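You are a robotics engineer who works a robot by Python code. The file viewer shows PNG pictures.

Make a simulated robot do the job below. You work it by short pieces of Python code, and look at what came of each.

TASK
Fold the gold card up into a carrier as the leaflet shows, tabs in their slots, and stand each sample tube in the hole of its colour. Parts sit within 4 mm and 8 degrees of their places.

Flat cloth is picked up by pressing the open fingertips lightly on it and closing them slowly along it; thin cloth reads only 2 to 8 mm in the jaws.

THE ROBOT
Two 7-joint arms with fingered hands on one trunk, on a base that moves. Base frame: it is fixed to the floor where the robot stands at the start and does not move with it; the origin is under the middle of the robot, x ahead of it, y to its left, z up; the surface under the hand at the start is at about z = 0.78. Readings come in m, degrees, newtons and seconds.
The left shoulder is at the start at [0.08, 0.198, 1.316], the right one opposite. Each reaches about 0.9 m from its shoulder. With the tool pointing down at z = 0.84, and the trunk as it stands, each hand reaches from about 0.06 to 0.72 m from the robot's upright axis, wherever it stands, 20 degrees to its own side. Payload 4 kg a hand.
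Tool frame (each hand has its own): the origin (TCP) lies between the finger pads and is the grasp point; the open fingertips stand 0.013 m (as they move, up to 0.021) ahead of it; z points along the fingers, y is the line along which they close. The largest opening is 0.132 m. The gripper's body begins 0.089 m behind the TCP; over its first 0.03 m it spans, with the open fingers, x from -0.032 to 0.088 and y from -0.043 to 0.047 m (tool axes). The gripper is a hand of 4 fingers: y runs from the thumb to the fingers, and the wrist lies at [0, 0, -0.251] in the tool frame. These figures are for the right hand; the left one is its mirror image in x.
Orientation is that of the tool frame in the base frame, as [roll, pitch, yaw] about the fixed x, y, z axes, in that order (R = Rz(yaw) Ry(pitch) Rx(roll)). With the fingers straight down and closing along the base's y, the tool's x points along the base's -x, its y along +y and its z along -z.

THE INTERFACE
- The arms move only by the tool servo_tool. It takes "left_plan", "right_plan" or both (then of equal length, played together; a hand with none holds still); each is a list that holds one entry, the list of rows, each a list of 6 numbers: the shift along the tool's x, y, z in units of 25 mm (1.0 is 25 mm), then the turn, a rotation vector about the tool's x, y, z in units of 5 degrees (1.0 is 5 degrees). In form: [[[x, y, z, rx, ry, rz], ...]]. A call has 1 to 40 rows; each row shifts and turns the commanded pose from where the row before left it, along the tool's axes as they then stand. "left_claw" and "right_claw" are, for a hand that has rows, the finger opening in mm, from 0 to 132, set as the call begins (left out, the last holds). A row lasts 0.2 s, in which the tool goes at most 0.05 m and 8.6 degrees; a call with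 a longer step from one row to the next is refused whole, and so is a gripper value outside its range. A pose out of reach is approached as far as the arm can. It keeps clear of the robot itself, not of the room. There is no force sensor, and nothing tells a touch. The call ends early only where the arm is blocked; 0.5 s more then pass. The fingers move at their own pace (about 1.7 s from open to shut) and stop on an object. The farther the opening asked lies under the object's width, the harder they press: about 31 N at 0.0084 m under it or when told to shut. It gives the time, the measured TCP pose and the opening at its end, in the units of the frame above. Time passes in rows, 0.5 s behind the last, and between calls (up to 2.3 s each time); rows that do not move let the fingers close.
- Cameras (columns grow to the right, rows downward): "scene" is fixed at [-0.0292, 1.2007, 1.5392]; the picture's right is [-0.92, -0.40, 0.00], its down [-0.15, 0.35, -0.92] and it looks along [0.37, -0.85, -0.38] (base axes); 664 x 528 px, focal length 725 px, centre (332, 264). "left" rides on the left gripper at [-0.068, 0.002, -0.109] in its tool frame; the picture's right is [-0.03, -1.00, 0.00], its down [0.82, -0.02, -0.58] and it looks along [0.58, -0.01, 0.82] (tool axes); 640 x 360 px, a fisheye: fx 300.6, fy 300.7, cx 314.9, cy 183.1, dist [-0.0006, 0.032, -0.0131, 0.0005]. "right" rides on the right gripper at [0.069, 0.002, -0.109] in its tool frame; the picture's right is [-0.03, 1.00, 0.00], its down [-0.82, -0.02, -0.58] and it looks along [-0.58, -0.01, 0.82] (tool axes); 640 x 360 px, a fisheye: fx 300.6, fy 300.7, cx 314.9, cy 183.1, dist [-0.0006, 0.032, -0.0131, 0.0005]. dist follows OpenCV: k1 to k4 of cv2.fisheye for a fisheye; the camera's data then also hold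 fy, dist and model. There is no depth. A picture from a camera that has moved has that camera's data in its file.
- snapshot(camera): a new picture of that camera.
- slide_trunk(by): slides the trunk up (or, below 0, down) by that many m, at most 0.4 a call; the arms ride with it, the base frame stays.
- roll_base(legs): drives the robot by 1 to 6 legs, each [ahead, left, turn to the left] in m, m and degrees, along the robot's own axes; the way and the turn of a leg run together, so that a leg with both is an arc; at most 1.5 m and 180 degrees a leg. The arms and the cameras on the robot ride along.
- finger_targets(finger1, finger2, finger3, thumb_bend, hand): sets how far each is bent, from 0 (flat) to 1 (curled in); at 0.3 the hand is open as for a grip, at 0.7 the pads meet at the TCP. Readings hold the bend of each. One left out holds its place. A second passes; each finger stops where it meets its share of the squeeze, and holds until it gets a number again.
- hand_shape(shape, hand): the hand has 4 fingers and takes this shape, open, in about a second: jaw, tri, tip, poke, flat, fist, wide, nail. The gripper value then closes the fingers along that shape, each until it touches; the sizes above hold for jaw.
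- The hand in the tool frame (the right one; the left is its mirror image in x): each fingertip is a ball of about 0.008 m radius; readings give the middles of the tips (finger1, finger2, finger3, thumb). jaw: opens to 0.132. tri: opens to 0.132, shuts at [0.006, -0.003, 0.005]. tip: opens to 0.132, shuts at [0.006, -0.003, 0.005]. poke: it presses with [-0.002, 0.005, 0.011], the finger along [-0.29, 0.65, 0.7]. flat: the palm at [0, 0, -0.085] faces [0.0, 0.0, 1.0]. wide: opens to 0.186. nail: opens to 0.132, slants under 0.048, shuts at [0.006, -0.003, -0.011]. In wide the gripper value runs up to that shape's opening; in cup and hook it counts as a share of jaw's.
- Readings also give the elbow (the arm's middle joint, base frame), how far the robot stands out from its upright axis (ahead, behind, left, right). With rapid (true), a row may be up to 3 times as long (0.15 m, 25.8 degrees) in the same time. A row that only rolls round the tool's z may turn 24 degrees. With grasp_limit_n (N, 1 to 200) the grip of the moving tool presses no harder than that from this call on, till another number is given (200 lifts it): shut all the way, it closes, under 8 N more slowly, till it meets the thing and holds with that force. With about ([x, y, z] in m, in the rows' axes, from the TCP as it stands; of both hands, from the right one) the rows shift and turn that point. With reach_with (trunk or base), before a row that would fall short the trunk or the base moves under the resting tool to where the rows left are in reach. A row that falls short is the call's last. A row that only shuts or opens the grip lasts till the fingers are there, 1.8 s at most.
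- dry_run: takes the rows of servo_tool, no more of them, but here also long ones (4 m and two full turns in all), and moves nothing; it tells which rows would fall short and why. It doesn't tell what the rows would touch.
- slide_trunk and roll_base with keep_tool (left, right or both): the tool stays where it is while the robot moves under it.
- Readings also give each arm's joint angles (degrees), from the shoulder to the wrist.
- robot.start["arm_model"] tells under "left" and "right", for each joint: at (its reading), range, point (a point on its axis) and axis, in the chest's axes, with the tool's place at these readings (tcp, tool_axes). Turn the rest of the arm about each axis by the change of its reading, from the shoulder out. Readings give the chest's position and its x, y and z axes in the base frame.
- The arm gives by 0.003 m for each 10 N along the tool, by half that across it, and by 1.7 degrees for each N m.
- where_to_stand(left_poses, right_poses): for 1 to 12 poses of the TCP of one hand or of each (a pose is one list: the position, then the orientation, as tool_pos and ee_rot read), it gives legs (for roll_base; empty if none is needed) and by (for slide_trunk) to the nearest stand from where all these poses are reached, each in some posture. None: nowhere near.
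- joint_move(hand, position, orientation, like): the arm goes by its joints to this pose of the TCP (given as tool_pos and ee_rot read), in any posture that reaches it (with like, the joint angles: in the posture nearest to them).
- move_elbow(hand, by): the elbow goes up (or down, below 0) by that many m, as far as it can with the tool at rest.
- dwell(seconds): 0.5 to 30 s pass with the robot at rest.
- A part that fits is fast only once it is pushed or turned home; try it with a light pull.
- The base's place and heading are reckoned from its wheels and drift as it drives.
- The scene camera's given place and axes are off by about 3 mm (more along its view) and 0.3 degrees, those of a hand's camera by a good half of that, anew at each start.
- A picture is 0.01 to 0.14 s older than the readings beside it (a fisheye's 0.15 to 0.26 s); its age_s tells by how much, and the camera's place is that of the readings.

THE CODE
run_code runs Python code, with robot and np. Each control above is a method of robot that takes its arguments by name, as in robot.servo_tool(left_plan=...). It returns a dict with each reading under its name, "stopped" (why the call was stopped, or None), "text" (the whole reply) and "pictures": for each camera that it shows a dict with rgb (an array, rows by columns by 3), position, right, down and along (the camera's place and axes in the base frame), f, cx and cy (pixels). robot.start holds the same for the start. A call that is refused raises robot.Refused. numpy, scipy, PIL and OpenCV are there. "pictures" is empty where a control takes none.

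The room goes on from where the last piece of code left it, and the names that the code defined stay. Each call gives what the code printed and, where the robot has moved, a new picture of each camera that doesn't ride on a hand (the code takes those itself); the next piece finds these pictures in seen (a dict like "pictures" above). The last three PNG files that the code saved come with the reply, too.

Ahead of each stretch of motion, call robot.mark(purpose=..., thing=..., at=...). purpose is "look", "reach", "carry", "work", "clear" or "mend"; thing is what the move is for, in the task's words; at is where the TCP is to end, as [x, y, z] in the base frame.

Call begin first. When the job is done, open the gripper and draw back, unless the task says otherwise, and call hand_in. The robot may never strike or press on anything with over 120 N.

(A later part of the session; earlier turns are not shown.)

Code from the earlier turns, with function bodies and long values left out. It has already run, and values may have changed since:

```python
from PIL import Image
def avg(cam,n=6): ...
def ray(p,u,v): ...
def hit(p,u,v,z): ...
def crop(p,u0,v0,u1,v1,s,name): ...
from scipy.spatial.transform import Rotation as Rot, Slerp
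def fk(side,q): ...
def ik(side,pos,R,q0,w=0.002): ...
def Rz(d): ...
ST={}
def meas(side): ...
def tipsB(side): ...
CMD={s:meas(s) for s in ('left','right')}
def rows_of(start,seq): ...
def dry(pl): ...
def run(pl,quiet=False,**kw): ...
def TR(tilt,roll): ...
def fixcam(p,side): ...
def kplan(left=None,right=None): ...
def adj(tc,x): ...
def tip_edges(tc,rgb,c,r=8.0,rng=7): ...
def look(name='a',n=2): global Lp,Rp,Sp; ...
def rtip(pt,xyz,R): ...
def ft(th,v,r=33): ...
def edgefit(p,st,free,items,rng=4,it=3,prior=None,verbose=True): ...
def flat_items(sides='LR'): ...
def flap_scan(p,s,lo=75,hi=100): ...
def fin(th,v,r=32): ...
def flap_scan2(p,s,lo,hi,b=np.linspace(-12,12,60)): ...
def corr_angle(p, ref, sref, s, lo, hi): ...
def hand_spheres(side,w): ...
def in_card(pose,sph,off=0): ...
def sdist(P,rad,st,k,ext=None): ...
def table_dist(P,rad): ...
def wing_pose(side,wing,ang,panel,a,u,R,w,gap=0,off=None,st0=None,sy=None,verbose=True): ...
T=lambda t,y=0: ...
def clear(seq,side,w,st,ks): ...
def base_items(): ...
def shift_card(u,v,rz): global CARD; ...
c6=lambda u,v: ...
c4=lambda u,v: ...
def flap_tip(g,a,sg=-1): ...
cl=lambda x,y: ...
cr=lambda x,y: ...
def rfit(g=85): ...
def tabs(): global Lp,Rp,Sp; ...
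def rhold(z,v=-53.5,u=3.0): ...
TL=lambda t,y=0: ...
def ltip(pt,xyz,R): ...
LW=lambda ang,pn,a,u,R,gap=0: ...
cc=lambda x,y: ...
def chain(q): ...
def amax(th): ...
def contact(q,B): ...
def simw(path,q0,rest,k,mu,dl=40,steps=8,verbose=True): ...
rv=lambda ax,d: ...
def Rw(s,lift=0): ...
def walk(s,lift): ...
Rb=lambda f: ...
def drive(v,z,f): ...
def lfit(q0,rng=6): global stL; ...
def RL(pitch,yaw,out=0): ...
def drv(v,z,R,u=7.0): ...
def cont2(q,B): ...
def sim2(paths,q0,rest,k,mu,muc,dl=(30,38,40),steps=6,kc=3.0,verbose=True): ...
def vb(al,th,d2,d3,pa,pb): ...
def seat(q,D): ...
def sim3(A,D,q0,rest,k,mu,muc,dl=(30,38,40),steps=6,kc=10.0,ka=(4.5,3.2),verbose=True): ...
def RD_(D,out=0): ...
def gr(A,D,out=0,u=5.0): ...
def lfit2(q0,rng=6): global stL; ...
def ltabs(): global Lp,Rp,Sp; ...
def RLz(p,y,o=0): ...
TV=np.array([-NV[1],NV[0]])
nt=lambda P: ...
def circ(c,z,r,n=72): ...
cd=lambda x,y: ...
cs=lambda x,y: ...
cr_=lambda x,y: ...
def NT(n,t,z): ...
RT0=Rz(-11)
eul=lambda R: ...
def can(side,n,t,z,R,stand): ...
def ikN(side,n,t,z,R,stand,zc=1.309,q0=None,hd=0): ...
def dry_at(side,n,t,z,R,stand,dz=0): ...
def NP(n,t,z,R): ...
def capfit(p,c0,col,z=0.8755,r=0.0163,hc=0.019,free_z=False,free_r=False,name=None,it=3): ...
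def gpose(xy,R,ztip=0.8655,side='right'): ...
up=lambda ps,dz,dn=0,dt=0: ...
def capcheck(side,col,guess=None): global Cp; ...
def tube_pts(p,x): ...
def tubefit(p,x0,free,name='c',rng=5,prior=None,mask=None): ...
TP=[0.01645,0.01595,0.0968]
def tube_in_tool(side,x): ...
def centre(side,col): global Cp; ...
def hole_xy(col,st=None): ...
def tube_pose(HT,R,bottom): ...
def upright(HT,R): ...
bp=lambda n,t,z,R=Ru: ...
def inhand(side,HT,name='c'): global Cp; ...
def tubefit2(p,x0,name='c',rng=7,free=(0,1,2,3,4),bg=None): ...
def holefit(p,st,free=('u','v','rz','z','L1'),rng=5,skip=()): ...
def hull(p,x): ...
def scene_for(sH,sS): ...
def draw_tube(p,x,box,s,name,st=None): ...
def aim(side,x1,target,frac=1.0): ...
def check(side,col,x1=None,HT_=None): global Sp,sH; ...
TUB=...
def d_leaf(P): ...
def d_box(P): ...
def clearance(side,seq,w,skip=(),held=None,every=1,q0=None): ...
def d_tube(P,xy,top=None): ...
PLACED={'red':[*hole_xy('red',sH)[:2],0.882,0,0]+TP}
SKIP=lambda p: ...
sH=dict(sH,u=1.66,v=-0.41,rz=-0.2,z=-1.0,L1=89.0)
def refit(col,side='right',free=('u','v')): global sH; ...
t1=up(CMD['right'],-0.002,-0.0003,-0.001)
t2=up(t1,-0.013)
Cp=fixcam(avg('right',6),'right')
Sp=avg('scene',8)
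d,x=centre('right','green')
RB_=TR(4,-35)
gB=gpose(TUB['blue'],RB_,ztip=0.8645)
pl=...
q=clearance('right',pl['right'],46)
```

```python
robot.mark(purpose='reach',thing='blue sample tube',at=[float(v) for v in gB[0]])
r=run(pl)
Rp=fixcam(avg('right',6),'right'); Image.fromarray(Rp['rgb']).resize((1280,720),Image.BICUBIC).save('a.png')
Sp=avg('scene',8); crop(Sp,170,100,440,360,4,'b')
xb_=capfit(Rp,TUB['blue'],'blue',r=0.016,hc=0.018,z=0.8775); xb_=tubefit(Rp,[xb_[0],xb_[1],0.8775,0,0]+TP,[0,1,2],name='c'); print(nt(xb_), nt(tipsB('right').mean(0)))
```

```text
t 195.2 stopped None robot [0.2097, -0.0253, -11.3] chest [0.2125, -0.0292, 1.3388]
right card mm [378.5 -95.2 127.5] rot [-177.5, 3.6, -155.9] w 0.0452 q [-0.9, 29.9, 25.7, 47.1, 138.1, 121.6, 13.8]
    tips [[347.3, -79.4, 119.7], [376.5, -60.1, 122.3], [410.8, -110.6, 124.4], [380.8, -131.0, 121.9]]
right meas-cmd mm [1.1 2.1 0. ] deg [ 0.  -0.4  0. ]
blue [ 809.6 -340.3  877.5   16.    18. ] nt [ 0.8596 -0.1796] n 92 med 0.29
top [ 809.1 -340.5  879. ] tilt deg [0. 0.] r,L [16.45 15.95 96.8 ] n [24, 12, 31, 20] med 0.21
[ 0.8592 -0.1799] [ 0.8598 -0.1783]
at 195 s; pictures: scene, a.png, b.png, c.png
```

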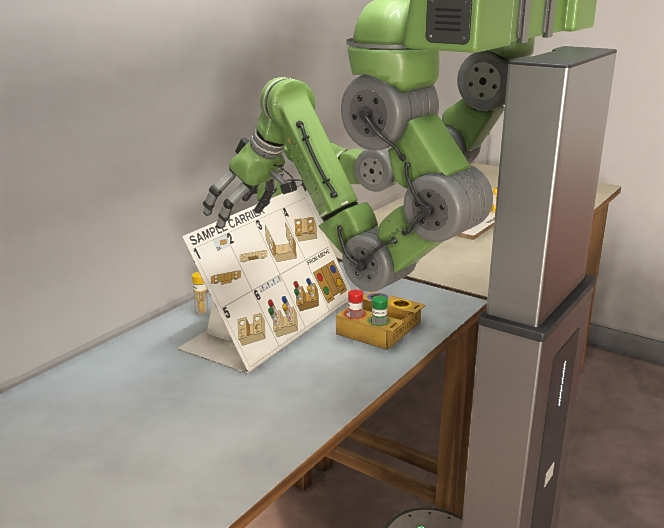

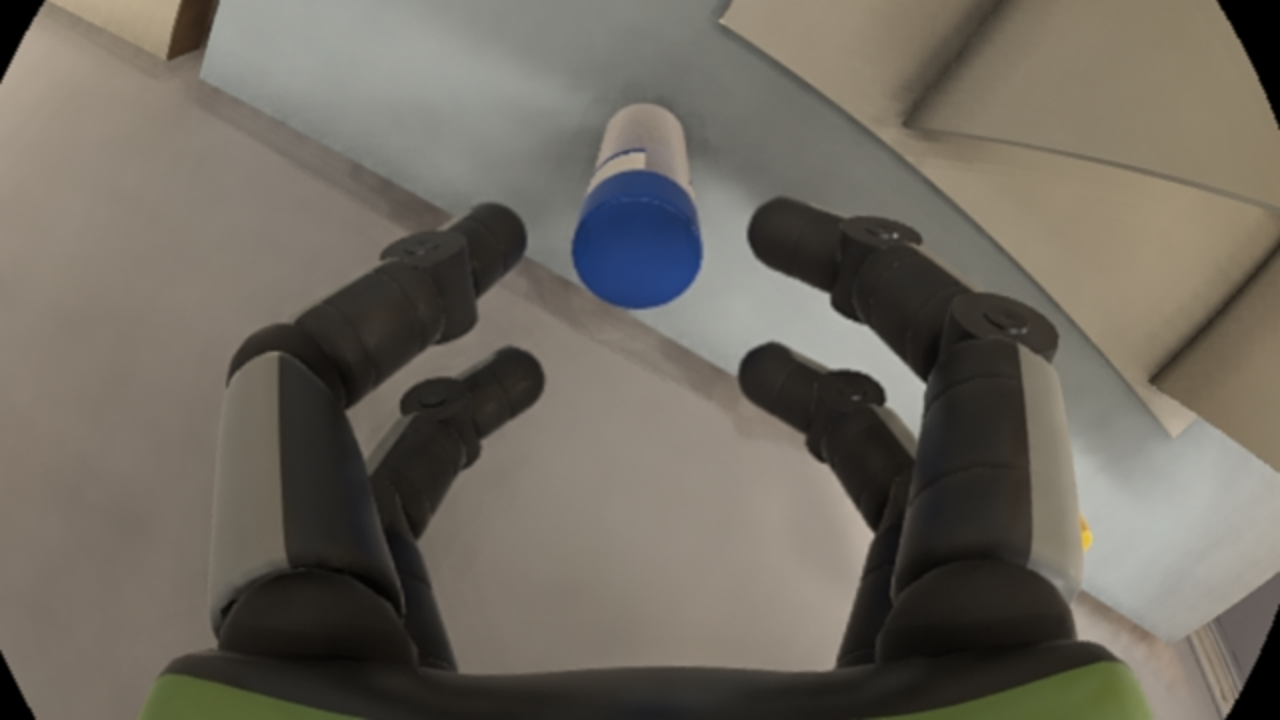

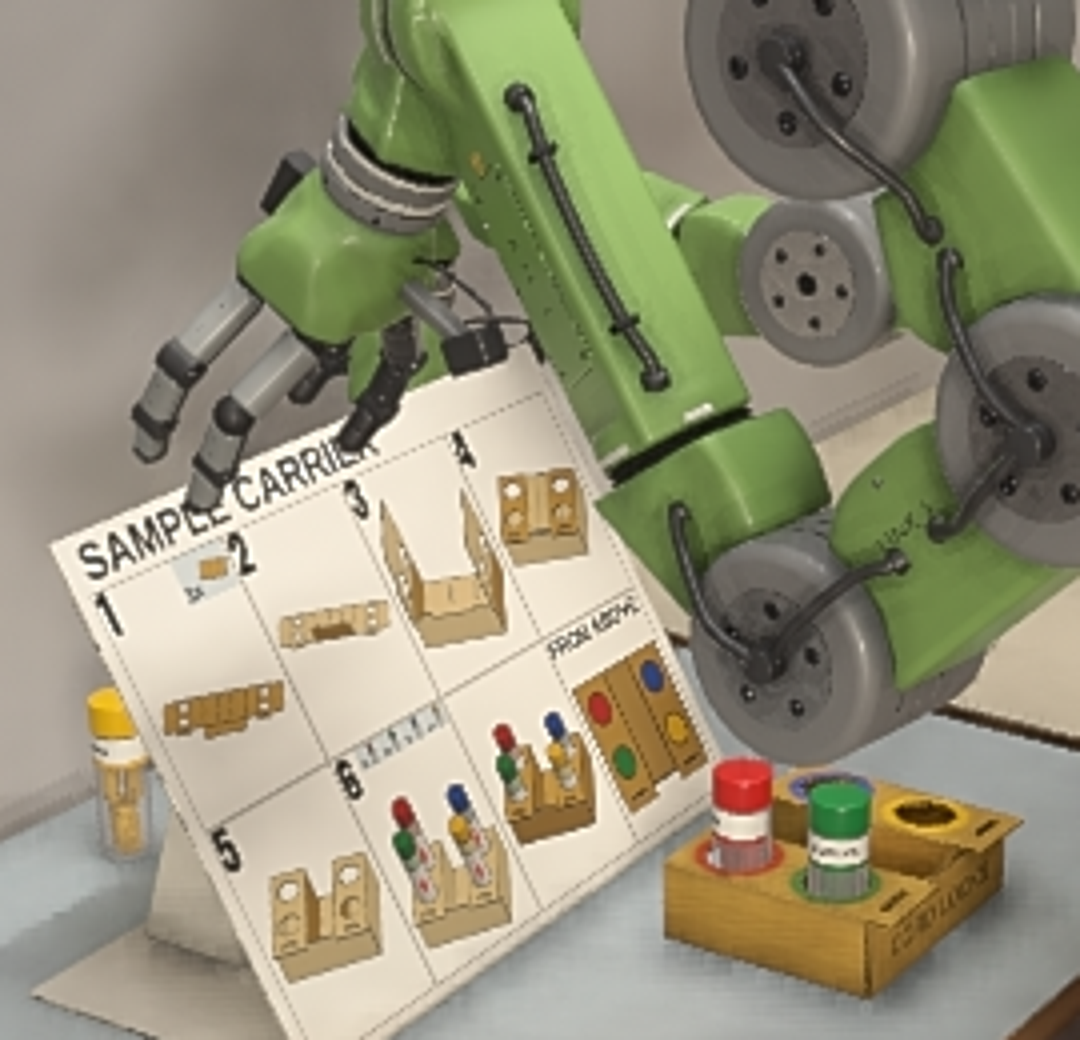

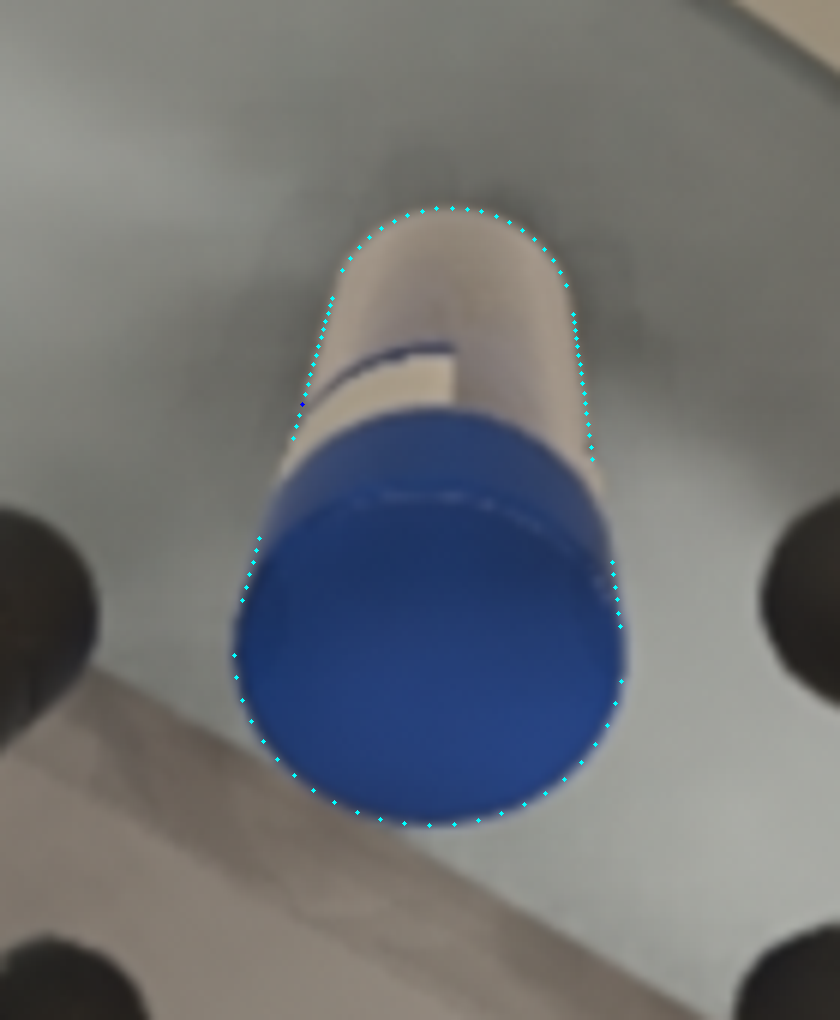

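```python
Lp=fixcam(avg('left',6),'left'); Image.fromarray(Lp['rgb']).resize((1280,720),Image.BICUBIC).save('a.png')
A=Rz(ST['robot x, y, heading'][2]); c=np.array(ST['chest position']); J=fk('right',ST['right_joint angles'])[2]@A.T+c
for j in J: print(nt(j),round(j[2],3))
seg=np.array([J[4]+(J[5]-J[4])*t for t in np.linspace(0,1,30)]); print(d_leaf(seg).min(), d_leaf(np.array([J[5]+(J[6]-J[5])*t for t in np.linspace(0,1,10)])).min())
print('strut',nt(hit(Rp,np.array([452,577,361,588]),np.array([62,191,11,217]),0.782)))
```

```text
[ 0.2912 -0.185 ] 1.439
[ 0.2914 -0.1851] 1.339
[ 0.3753 -0.1844] 1.194
[ 0.5343 -0.1827] 1.129
[ 0.6375 -0.1816] 1.115
[ 0.8398 -0.1796] 1.161
[ 0.8454 -0.1796] 1.091
0.09770243061838793 0.08905691418605449
strut [[ 0.7888 -0.1002]
 [ 0.7745  0.1594]
 [ 0.8031 -0.1829]
 [ 0.7806  0.2378]]
at 195 s; pictures: a.png
```

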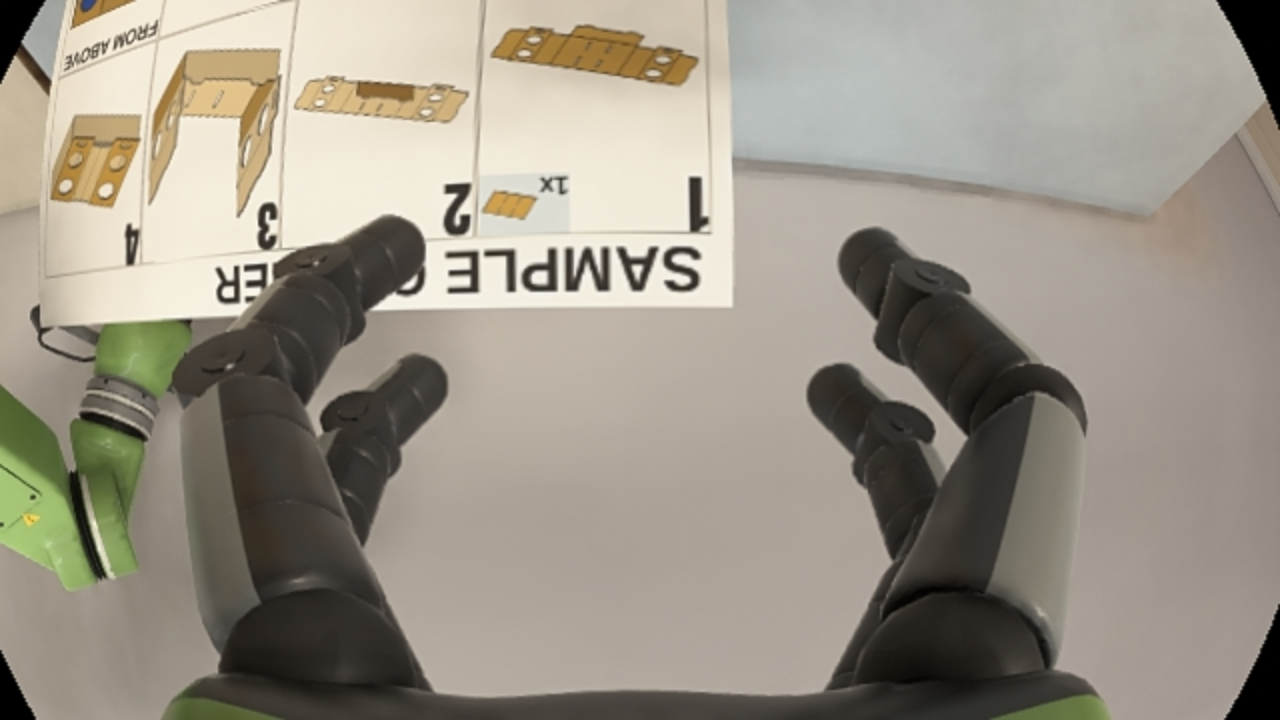

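```python
def hit_t(p,u,v,t):
    d=ray(p,u,v); s=(t-p['position'][:2]@TV)/(d[:,:2]@TV); X=p['position']+d*s[:,None]; return np.round(np.c_[nt(X),X[:,2]],3)
u=np.array([1,20,45,60,72,41,38,95,190,137])/2; v=np.array([385,402,420,442,470,327,340,358,330,570])/2
for t in (-0.15,-0.18,-0.21): print(hit_t(Lp,u,v,t).tolist())
gB=gpose(xb_[:2],RB_,ztip=0.8645); q,e,er=ik('right',A.T@(gB[0]-c),A.T@gB[1],ST['right_joint angles']); J2=fk('right',q)[2]@A.T+c
print(J2[:,2]-J[:,2]); seg=np.array([J2[4]+(J2[5]-J2[4])*t for t in np.linspace(0,1,30)]); print(d_leaf(seg).min())
crop(Lp,0,130,120,310,7,'b')
```

```text
[[0.726, -0.15, 1.097], [0.742, -0.15, 1.101], [0.764, -0.15, 1.104], [0.78, -0.15, 1.112], [0.795, -0.15, 1.125], [0.74, -0.15, 1.055], [0.741, -0.15, 1.063], [0.789, -0.15, 1.053], [0.873, -0.15, 0.993], [0.872, -0.15, 1.177]]
[[0.743, -0.18, 1.091], [0.761, -0.18, 1.095], [0.785, -0.18, 1.098], [0.803, -0.18, 1.107], [0.819, -0.18, 1.122], [0.759, -0.18, 1.046], [0.76, -0.18, 1.054], [0.813, -0.18, 1.043], [0.904, -0.18, 0.978], [0.903, -0.18, 1.178]]
[[0.761, -0.21, 1.085], [0.781, -0.21, 1.089], [0.806, -0.21, 1.093], [0.825, -0.21, 1.103], [0.843, -0.21, 1.118], [0.778, -0.21, 1.036], [0.779, -0.21, 1.045], [0.836, -0.21, 1.033], [0.934, -0.21, 0.962], [0.933, -0.21, 1.18]]
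[ 0.     -0.      0.0026 -0.0075 -0.0186 -0.0409 -0.0409]
0.06659819416912412
at 195 s; pictures: b.png
```

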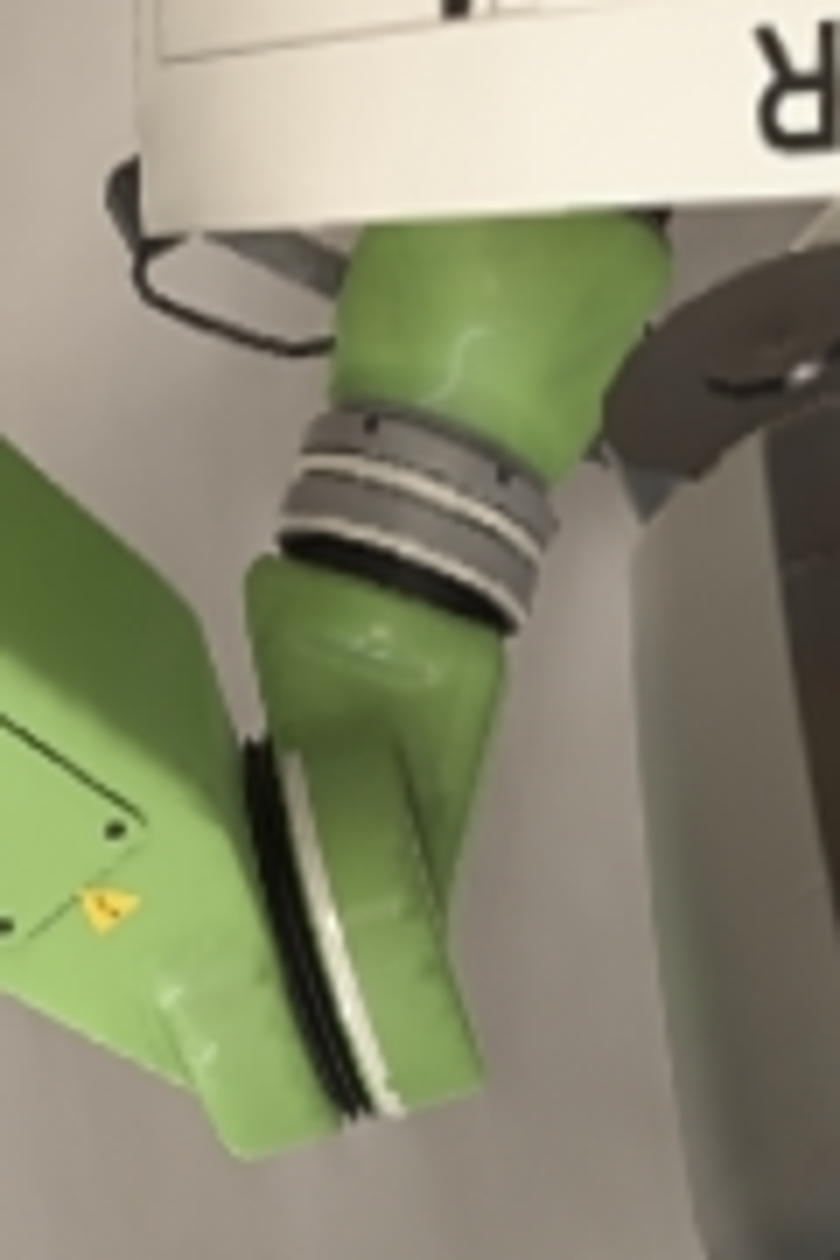

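```python
off=np.r_[(CMD['right'][0]-meas('right')[0])[:2],0]*0.7
gB=gpose(xb_[:2],RB_,ztip=0.8655); gB=(gB[0]+off,gB[1])
r=run(kplan(right=[(2,up(gB,0.026)),(6,gB)]))
d,x=centre('right','blue')
Lp=fixcam(avg('left',6),'left'); crop(Lp,0,120,120,300,5,'b')
```

```text
t 196.9 stopped None robot [0.2097, -0.0253, -11.3] chest [0.2125, -0.0292, 1.3388]
right card mm [378.2 -98.2  90.5] rot [-177.6, 3.4, -156.0] w 0.0452 q [-0.8, 31.2, 20.5, 45.8, 142.4, 114.1, 17.8]
    tips [[347.0, -82.3, 82.8], [376.3, -63.1, 85.3], [410.5, -113.7, 87.3], [380.4, -134.0, 84.9]]
right meas-cmd mm [1.1 0.  0. ] deg [-0.  -0.2 -0.1]
blue [ 809.1 -343.1  877.5   16.    18. ] nt [ 0.8597 -0.1824] n 93 med 0.35
top [ 809.7 -342.9  877.2] tilt deg [0. 0.] r,L [16.45 15.95 96.8 ] n [24, 12, 32, 20] med 0.20
tube minus tips mm [ 0.6 -0.9] tips under top 12.2
at 197 s; pictures: scene, a.png, c.png, b.png
```

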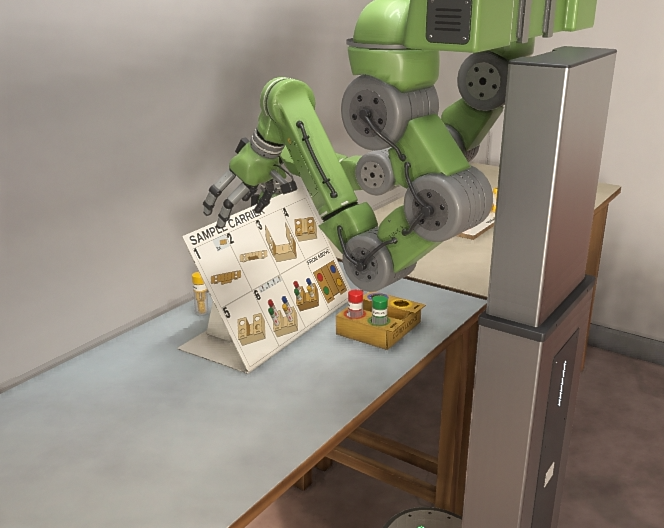

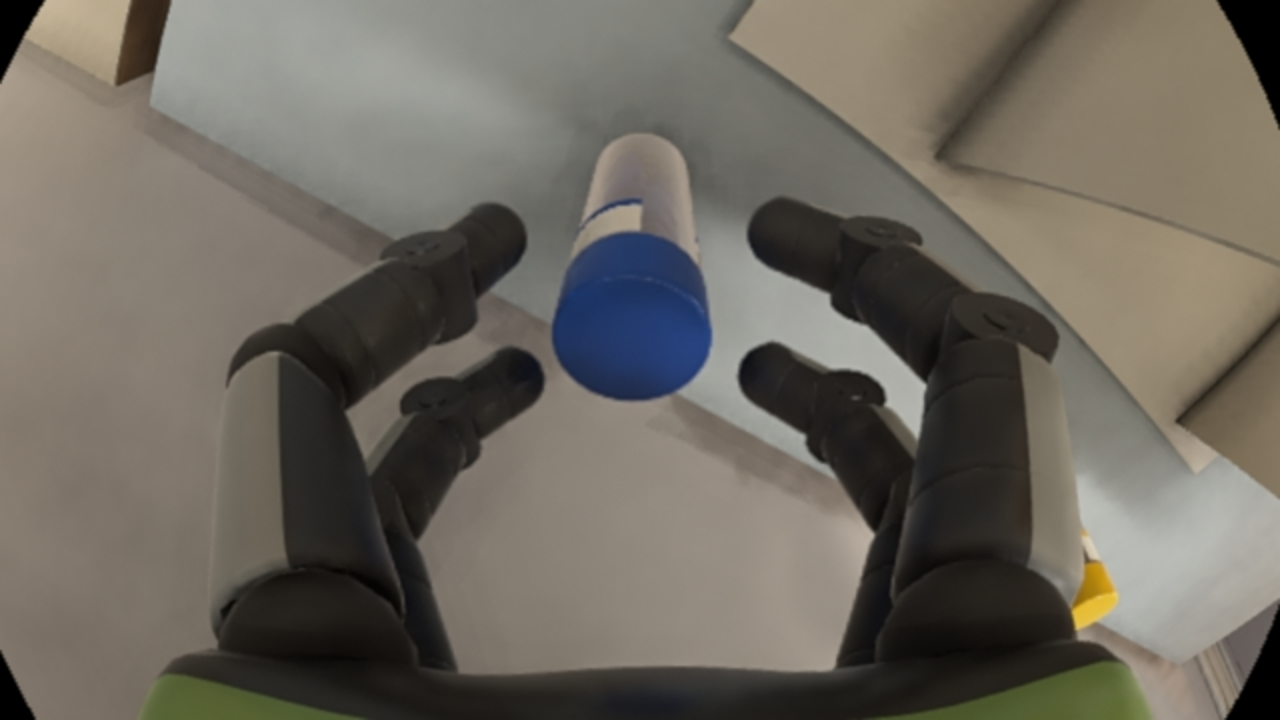

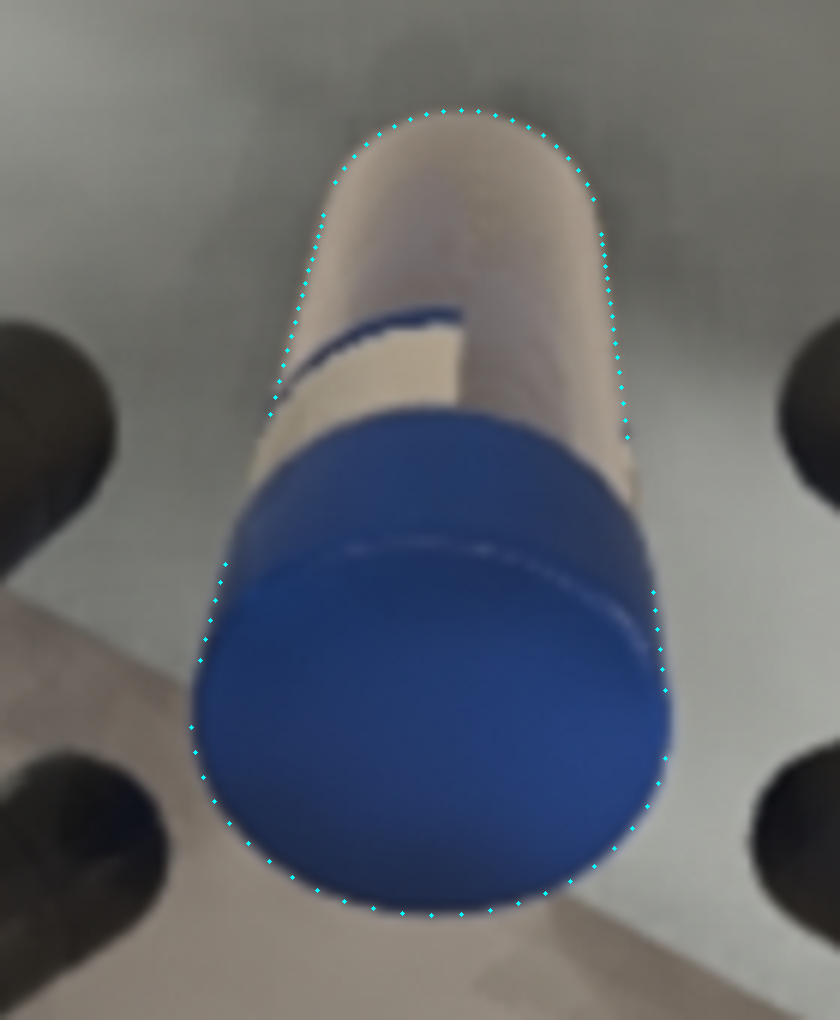

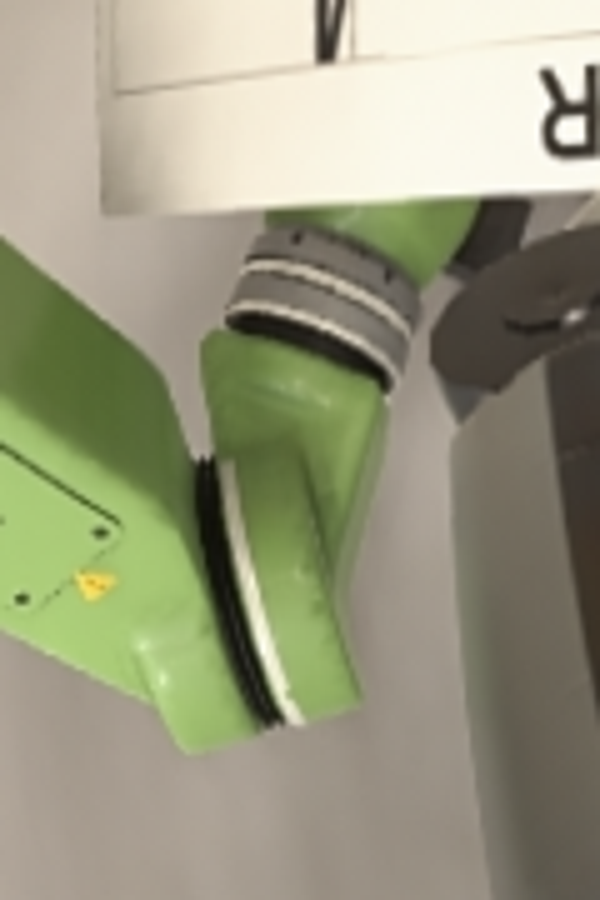

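```python
tg=(CMD['right'][0]+np.r_[d*0.8,-0.001],CMD['right'][1])
r=run(kplan(right=[(2,tg),(5,tg)]),right_claw=0,grasp_limit_n=12)
Cp=fixcam(avg('right',6),'right'); Image.fromarray(Cp['rgb']).resize((1280,720),Image.BICUBIC).save('a.png')
xh=tubefit(Cp,[x[0],x[1],x[2],0,0]+TP,[0,1,2,3,4],name='c')
HTb=tube_in_tool('right',xh); print(HTb, ST['right_fingertips'])
Hb=hole_xy('blue',sH); print(nt(Hb),Hb[2])
Rh=upright(HTb,RT0@TR(4,0)); print(Rot.from_matrix(Rh).as_euler('xyz',degrees=True))
hov=tube_pose(HTb,Rh,Hb+[0,0,0.014]); hov=(hov[0]-NT(0.001,0.0007,0),hov[1]); print(nt(hov[0]),hov[0][2])
pl=kplan(right=[(3,up(CMD['right'],0.025,0,-0.008)),(7,NP(0.84,-0.255,0.912,TR(4,-33))),(10,NP(0.765,-0.29,0.922,TR(4,-26))),(14,NP(0.655,-0.272,0.936,TR(5,-15))),(18,NP(0.56,-0.19,0.942,TR(5,-5))),(22,hov)])
q=clearance('right',pl['right'],12,skip=('blue',),held=HTb); dry(pl)
```

```text
t 199.4 stopped None robot [0.2097, -0.0253, -11.3] chest [0.2126, -0.0293, 1.3387]
right card mm [378.6 -96.5  89.2] rot [-177.5, 3.5, -155.9] w 0.0105 q [-0.8, 31.5, 20.2, 45.5, 142.6, 113.6, 18.0]
    tips [[357.0, -95.5, 83.6], [388.2, -77.4, 85.9], [399.3, -94.7, 86.6], [368.9, -116.5, 84.3]]
right meas-cmd mm [ 0.9  2.4 -0.3] deg [-0.  -0.3  0. ]
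top [ 807.8 -340.   879.6] tilt deg [ 2.7 -0.2] r,L [16.45 15.95 96.8 ] n [9, 6, 11, 20] med 0.15
(array([ 0.0008,  0.0005, -0.0105]), array([0.02  , 0.021 , 0.9996])) [[0.0177, 0.0131, 0.004], [-0.0183, 0.0108, 0.004], [-0.018, -0.0098, 0.0041], [0.0194, -0.011, 0.0042]]
[ 0.5125 -0.1454] 0.8272070522038615
[-178.7963    1.1469  169.0541]
[ 0.5124 -0.1468] 0.9275592545123079
0 [ 0.8587 -0.1831] 0.875 {'leaf': 35, 'arm-leaf': 26, 'wall': 29, 'foot': 8} elb [ 0.534  -0.1843] 1.121 [-1, 31, 21, 45, 142, 115, 17] 
1 [ 0.8587 -0.1859] 0.885 {'leaf': 32, 'arm-leaf': 35, 'wall': 29, 'foot': 19} elb [ 0.5342 -0.1856] 1.123 [0, 31, 22, 46, 141, 117, 16] 
2 [ 0.8587 -0.19  ] 0.894 {'leaf': 30, 'arm-leaf': 43, 'wall': 29, 'foot': 28} elb [ 0.5346 -0.1873] 1.125 [0, 31, 23, 46, 140, 119, 14] 
3 [ 0.8577 -0.2005] 0.9 {'leaf': 33, 'arm-leaf': 47, 'wall': 30, 'foot': 33} elb [ 0.534 -0.192] 1.126 [1, 30, 24, 47, 139, 120, 13] 
4 [ 0.8545 -0.2191] 0.904 {'leaf': 30, 'arm-leaf': 52, 'wall': 34, 'foot': 38} elb [ 0.5317 -0.2001] 1.125 [3, 29, 25, 48, 138, 122, 10] 
5 [ 0.8487 -0.2393] 0.908 {'leaf': 32, 'arm-leaf': 59, 'wall': 40, 'foot': 42} elb [ 0.5275 -0.2089] 1.124 [5, 28, 27, 49, 138, 123, 8] 
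6 [ 0.84  -0.255] 0.912 {'leaf': 36, 'arm-leaf': 66, 'wall': 49, 'foot': 46} elb [ 0.5208 -0.2154] 1.12 [7, 26, 28, 50, 136, 126, 5] 
7 [ 0.8217 -0.268 ] 0.916 {'leaf': 40, 'arm-leaf': 75, 'wall': 68, 'foot': 49} elb [ 0.5058 -0.2198] 1.111 [9, 21, 32, 54, 134, 130, 3] 
8 [ 0.7937 -0.2812] 0.919 {'leaf': 36, 'foot': 52} elb [ 0.4827 -0.2231] 1.099 [11, 14, 37, 59, 131, 135, 0] 
9 [ 0.765 -0.29 ] 0.922 {'leaf': 42, 'foot': 56} elb [ 0.4592 -0.2238] 1.09 [13, 7, 42, 63, 128, 139, -2] 
10 [ 0.7378 -0.2918] 0.926 {'leaf': 39, 'foot': 59} elb [ 0.4355 -0.2211] 1.082 [14, 0, 46, 68, 125, 143, -3] 
11 [ 0.7093 -0.2882] 0.93 {'leaf': 38, 'T-leaf': 76, 'foot': 63} elb [ 0.4099 -0.2159] 1.076 [14, -7, 50, 73, 122, 147, -4] 
12 [ 0.6811 -0.281 ] 0.933 {'leaf': 44, 'T-leaf': 68, 'foot': 67} elb [ 0.3835 -0.2092] 1.071 [14, -14, 54, 78, 119, 150, -4] 
13 [ 0.655 -0.272] 0.936 {'leaf': 50, 'T-leaf': 58, 'foot': 70} elb [ 0.3581 -0.2022] 1.068 [14, -21, 57, 83, 118, 152, -2] 
14 [ 0.6293 -0.2566] 0.938 {'leaf': 58, 'T-leaf': 46, 'foot': 72} elb [ 0.3321 -0.1944] 1.067 [12, -28, 60, 88, 116, 154, 0] 
15 [ 0.6032 -0.2334] 0.94 {'leaf': 67, 'T-leaf': 40, 'foot': 74} elb [ 0.3038 -0.1873] 1.067 [9, -35, 61, 94, 115, 155, 5] 
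16 [ 0.5792 -0.209 ] 0.941 {'T-leaf': 50, 'foot': 75} elb [ 0.2774 -0.1841] 1.068 [5, -40, 62, 99, 114, 156, 11] 
17 [ 0.56 -0.19] 0.942 {'T-leaf': 65, 'foot': 76} elb [ 0.2571 -0.1847] 1.068 [1, -44, 61, 104, 114, 155, 18] 
18 [ 0.5437 -0.1753] 0.94 {'T-leaf': 79, 'foot': 73} elb [ 0.2444 -0.1877] 1.071 [-3, -47, 62, 105, 112, 156, 22] 
19 [ 0.5283 -0.1613] 0.935 {'foot': 68} elb [ 0.2337 -0.1924] 1.073 [-7, -50, 61, 107, 112, 156, 27] 
20 [ 0.5169 -0.1509] 0.93 {'red': 78, 'foot': 63, 'T-tubes': 76} elb [ 0.2269 -0.197 ] 1.074 [-10, -51, 61, 107, 111, 156, 32] 
21 [ 0.5124 -0.1468] 0.928 {'green': 79, 'red': 74, 'foot': 61, 'T-tubes': 72} elb [ 0.2245 -0.199 ] 1.074 [-12, -51, 60, 108, 111, 156, 34] 
22 rows; every row is in reach
right fingertips at the last pose, as now bent (base frame): [[0.461, -0.225, 0.922], [0.496, -0.234, 0.923], [0.492, -0.255, 0.923], [0.456, -0.248, 0.923]]
at 199 s; pictures: scene, a.png, c.png
```

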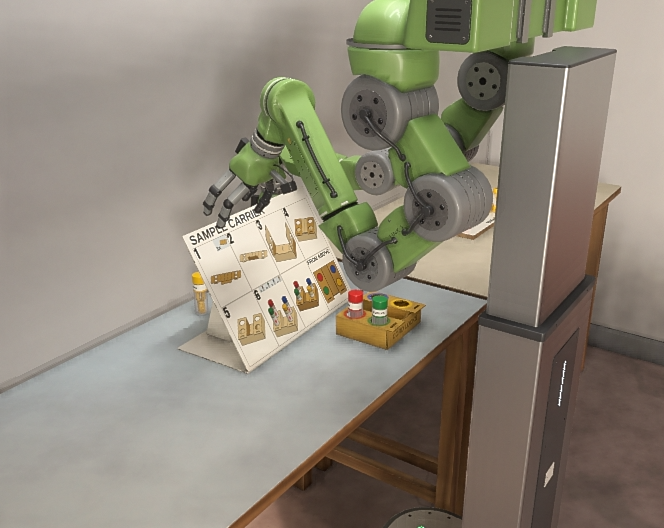

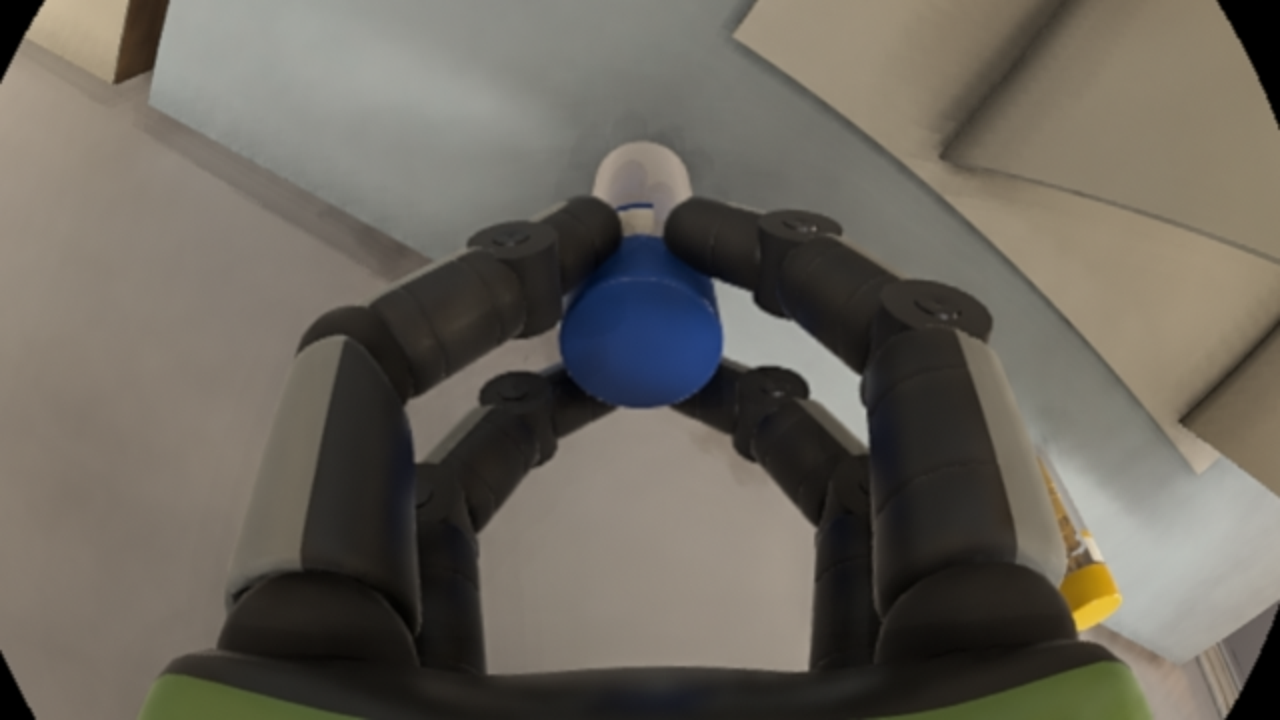

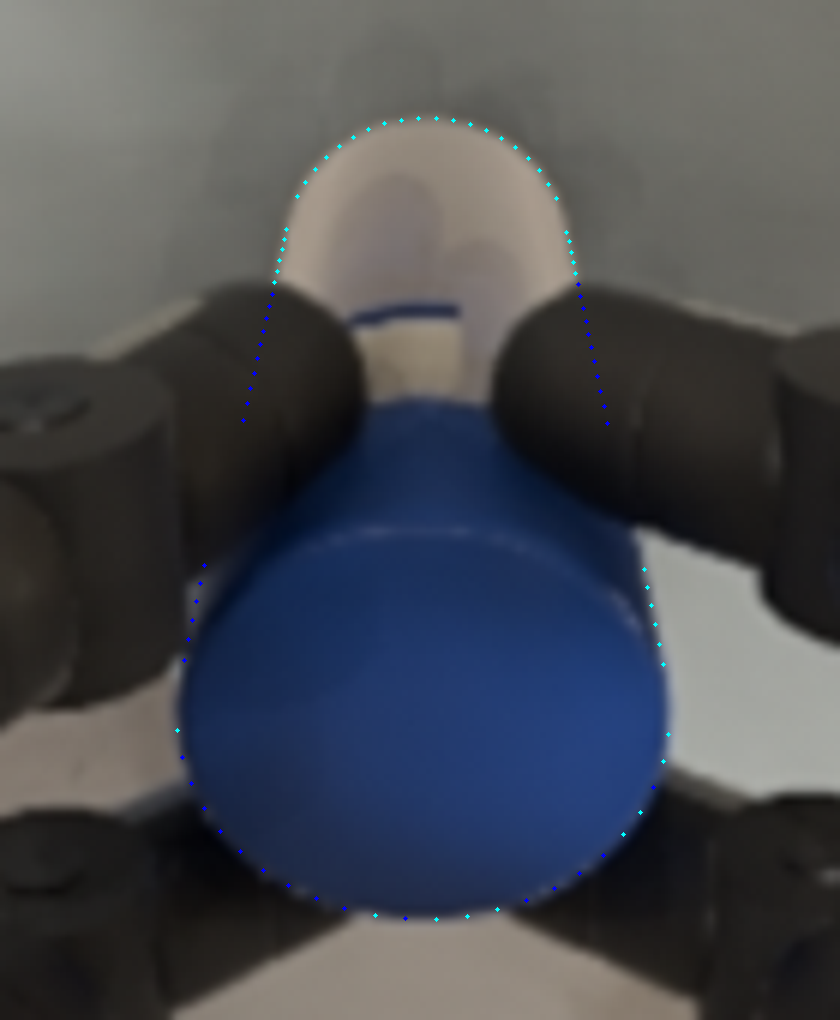

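```python
robot.mark(purpose='carry',thing='blue sample tube',at=[float(v) for v in hov[0]-[0,0,0.057]])
r=run(pl)
sH=dict(sH,u=1.0,v=-1.0,rz=-0.1,z=-0.3,L1=89.0)
x1,Hh=check('right','blue',HT_=HTb); print(ST['right_fingertips'])
```

```text
t 205.0 stopped None robot [0.2097, -0.0253, -11.3] chest [0.2107, -0.0269, 1.3377]
right card mm [ 33.  -55.1 147.5] rot [-178.8, 1.3, 169.3] w 0.0096 q [-11.8, -47.1, 55.6, 110.6, 104.2, 163.8, 26.3]
    tips [[15.6, -41.8, 142.8], [51.6, -44.8, 143.7], [50.7, -64.8, 143.4], [13.0, -65.1, 143.6]]
right meas-cmd mm [ 0.6  0.2 -0.1] deg [ 0.  -0.2  0.2]
top [ 476.5 -241.2  936.9] bottom [ 474.4 -241.3  840.1] tilt deg [-1.3 -0.1] n [17, 0, 8, 18] med 0.17
{'u': 1.5, 'v': -1.73, 'rz': -0.21, 'z': 2.56, 'L1': 89.21} n 28 med 0.20
top [ 476.3 -241.2  937.1] bottom [ 474.3 -241.3  840.3] tilt deg [-1.2 -0.1] n [17, 0, 8, 18] med 0.17
foot - hole: n -2.4 t -1.6 z 9.5
{'u': 5.9, 'v': 7.96} n 174 med px 0.48
[[0.0177, 0.0131, 0.004], [-0.0183, 0.0108, 0.004], [-0.0178, -0.0093, 0.0047], [0.0199, -0.0103, 0.0037]]
at 205 s; pictures: scene, a.png, c.png, s.png
```

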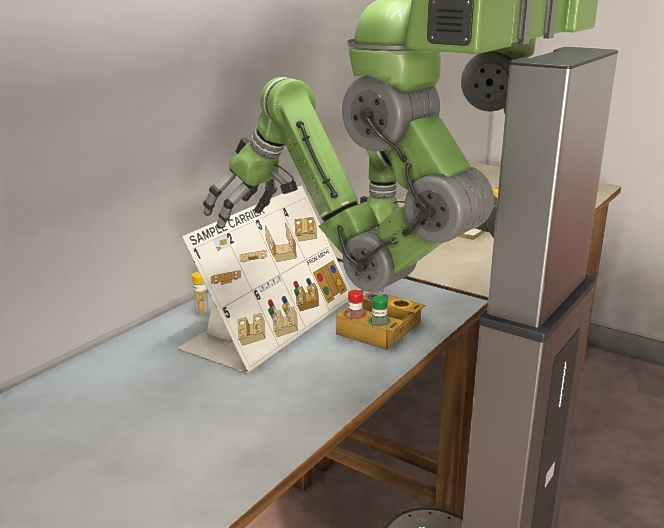

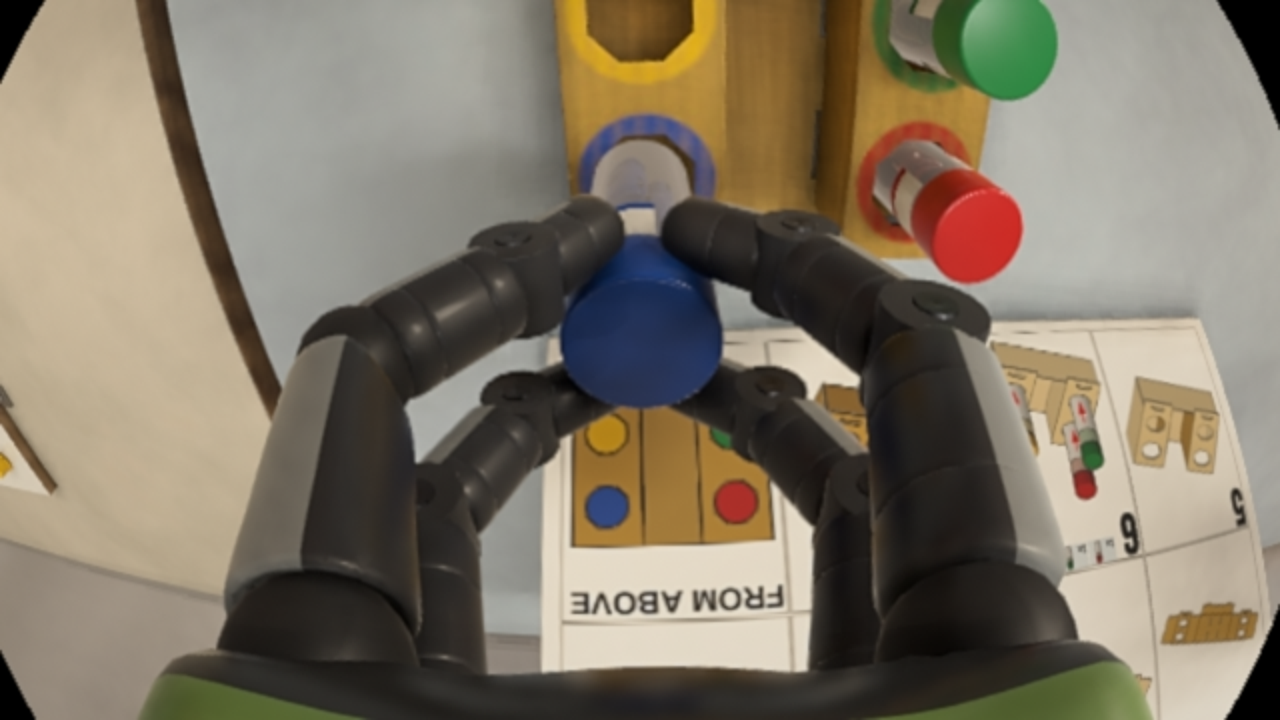

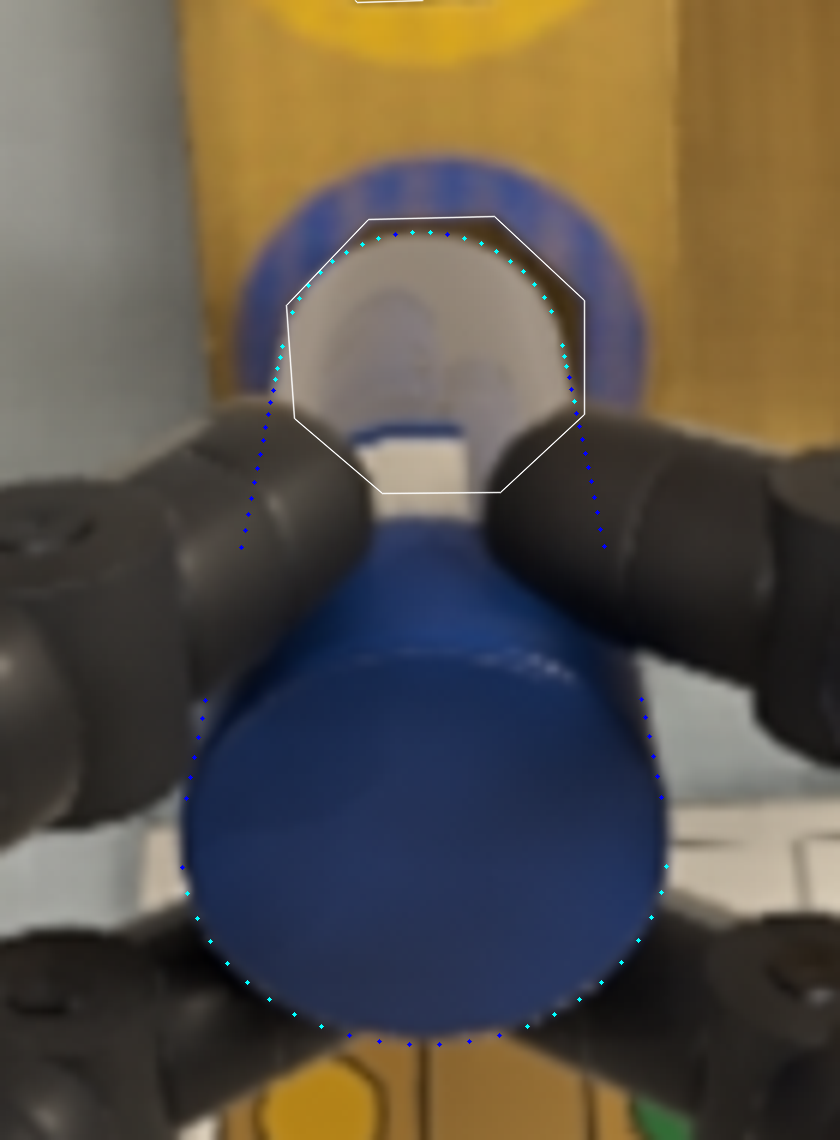

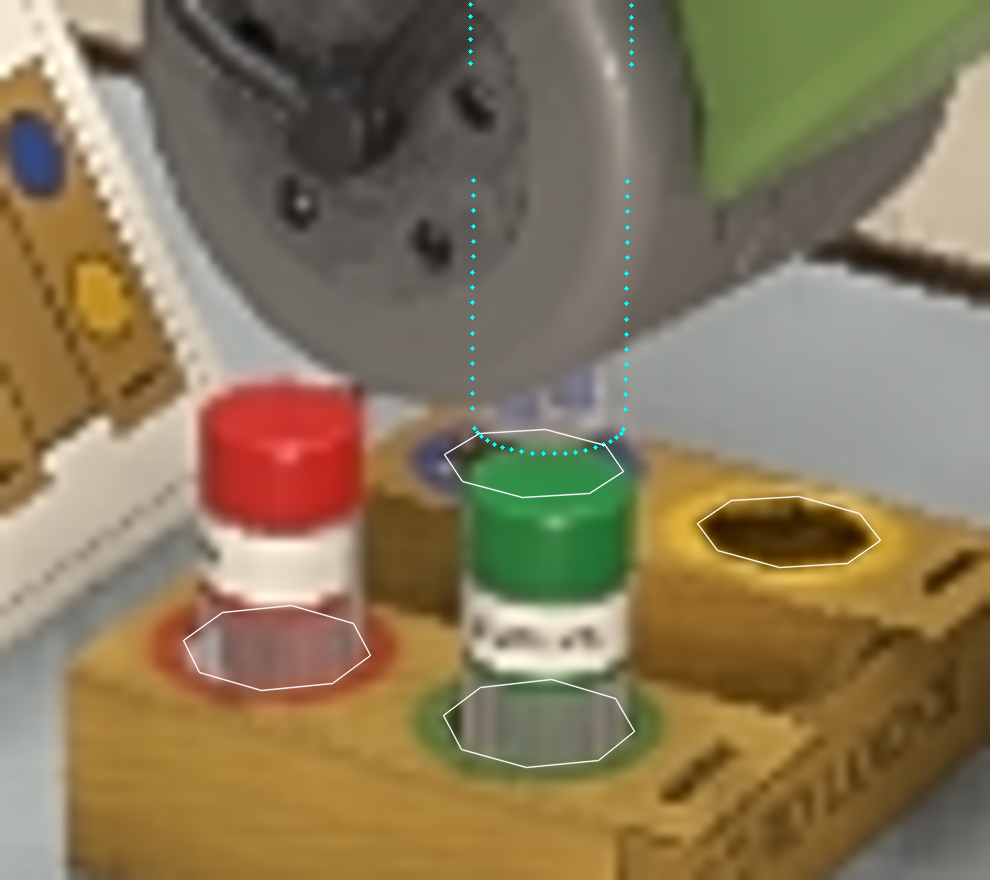

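```python
tg=aim('right',x1,Hh+[0,0,0.002],0.85); tg=up(tg,0,0.0003,0)
pl=kplan(right=[(3,tg)])
t_=robot.dry_run(right_plan=[rows_of(CMD['right'],pl['right'])])['text']; print(t_[:100])
if 'every row is in reach' in t_:
    HTb=tube_in_tool('right',x1); r=run(pl); x1,Hh=check('right','blue',HT_=HTb)
```

```text
every row is in reach
right fingertips at the last pose, as now bent (base frame): [[0.463, -0.224, 
t 206.1 stopped None robot [0.2097, -0.0253, -11.3] chest [0.2106, -0.0269, 1.3377]
right card mm [ 36.3 -54.2 138.9] rot [-178.9, 2.2, 169.2] w 0.0096 q [-12.0, -43.9, 49.3, 114.0, 106.6, 161.3, 28.9]
    tips [[19.0, -40.9, 134.0], [55.0, -43.9, 135.4], [54.0, -64.0, 135.1], [16.3, -64.2, 134.6]]
right meas-cmd mm [ 2.6 -0.1 -1.2] deg [-0.2 -0.1  0.1]
top [ 479.2 -240.7  928.9] bottom [ 479.1 -241.2  832.2] tilt deg [-0.1 -0.3] n [18, 0, 1, 19] med 0.15
{'u': 2.73, 'v': -2.11, 'rz': -0.17, 'z': 1.99, 'L1': 89.17} n 39 med 0.20
top [ 478.9 -240.7  929.2] bottom [ 479.  -241.1  832.4] tilt deg [ 0.1 -0.3] n [18, 0, 1, 19] med 0.18
foot - hole: n 0.9 t -0.2 z 2.3
{'u': 6.47, 'v': 6.95} n 170 med px 0.49
at 206 s; pictures: scene, a.png, c.png, s.png
```

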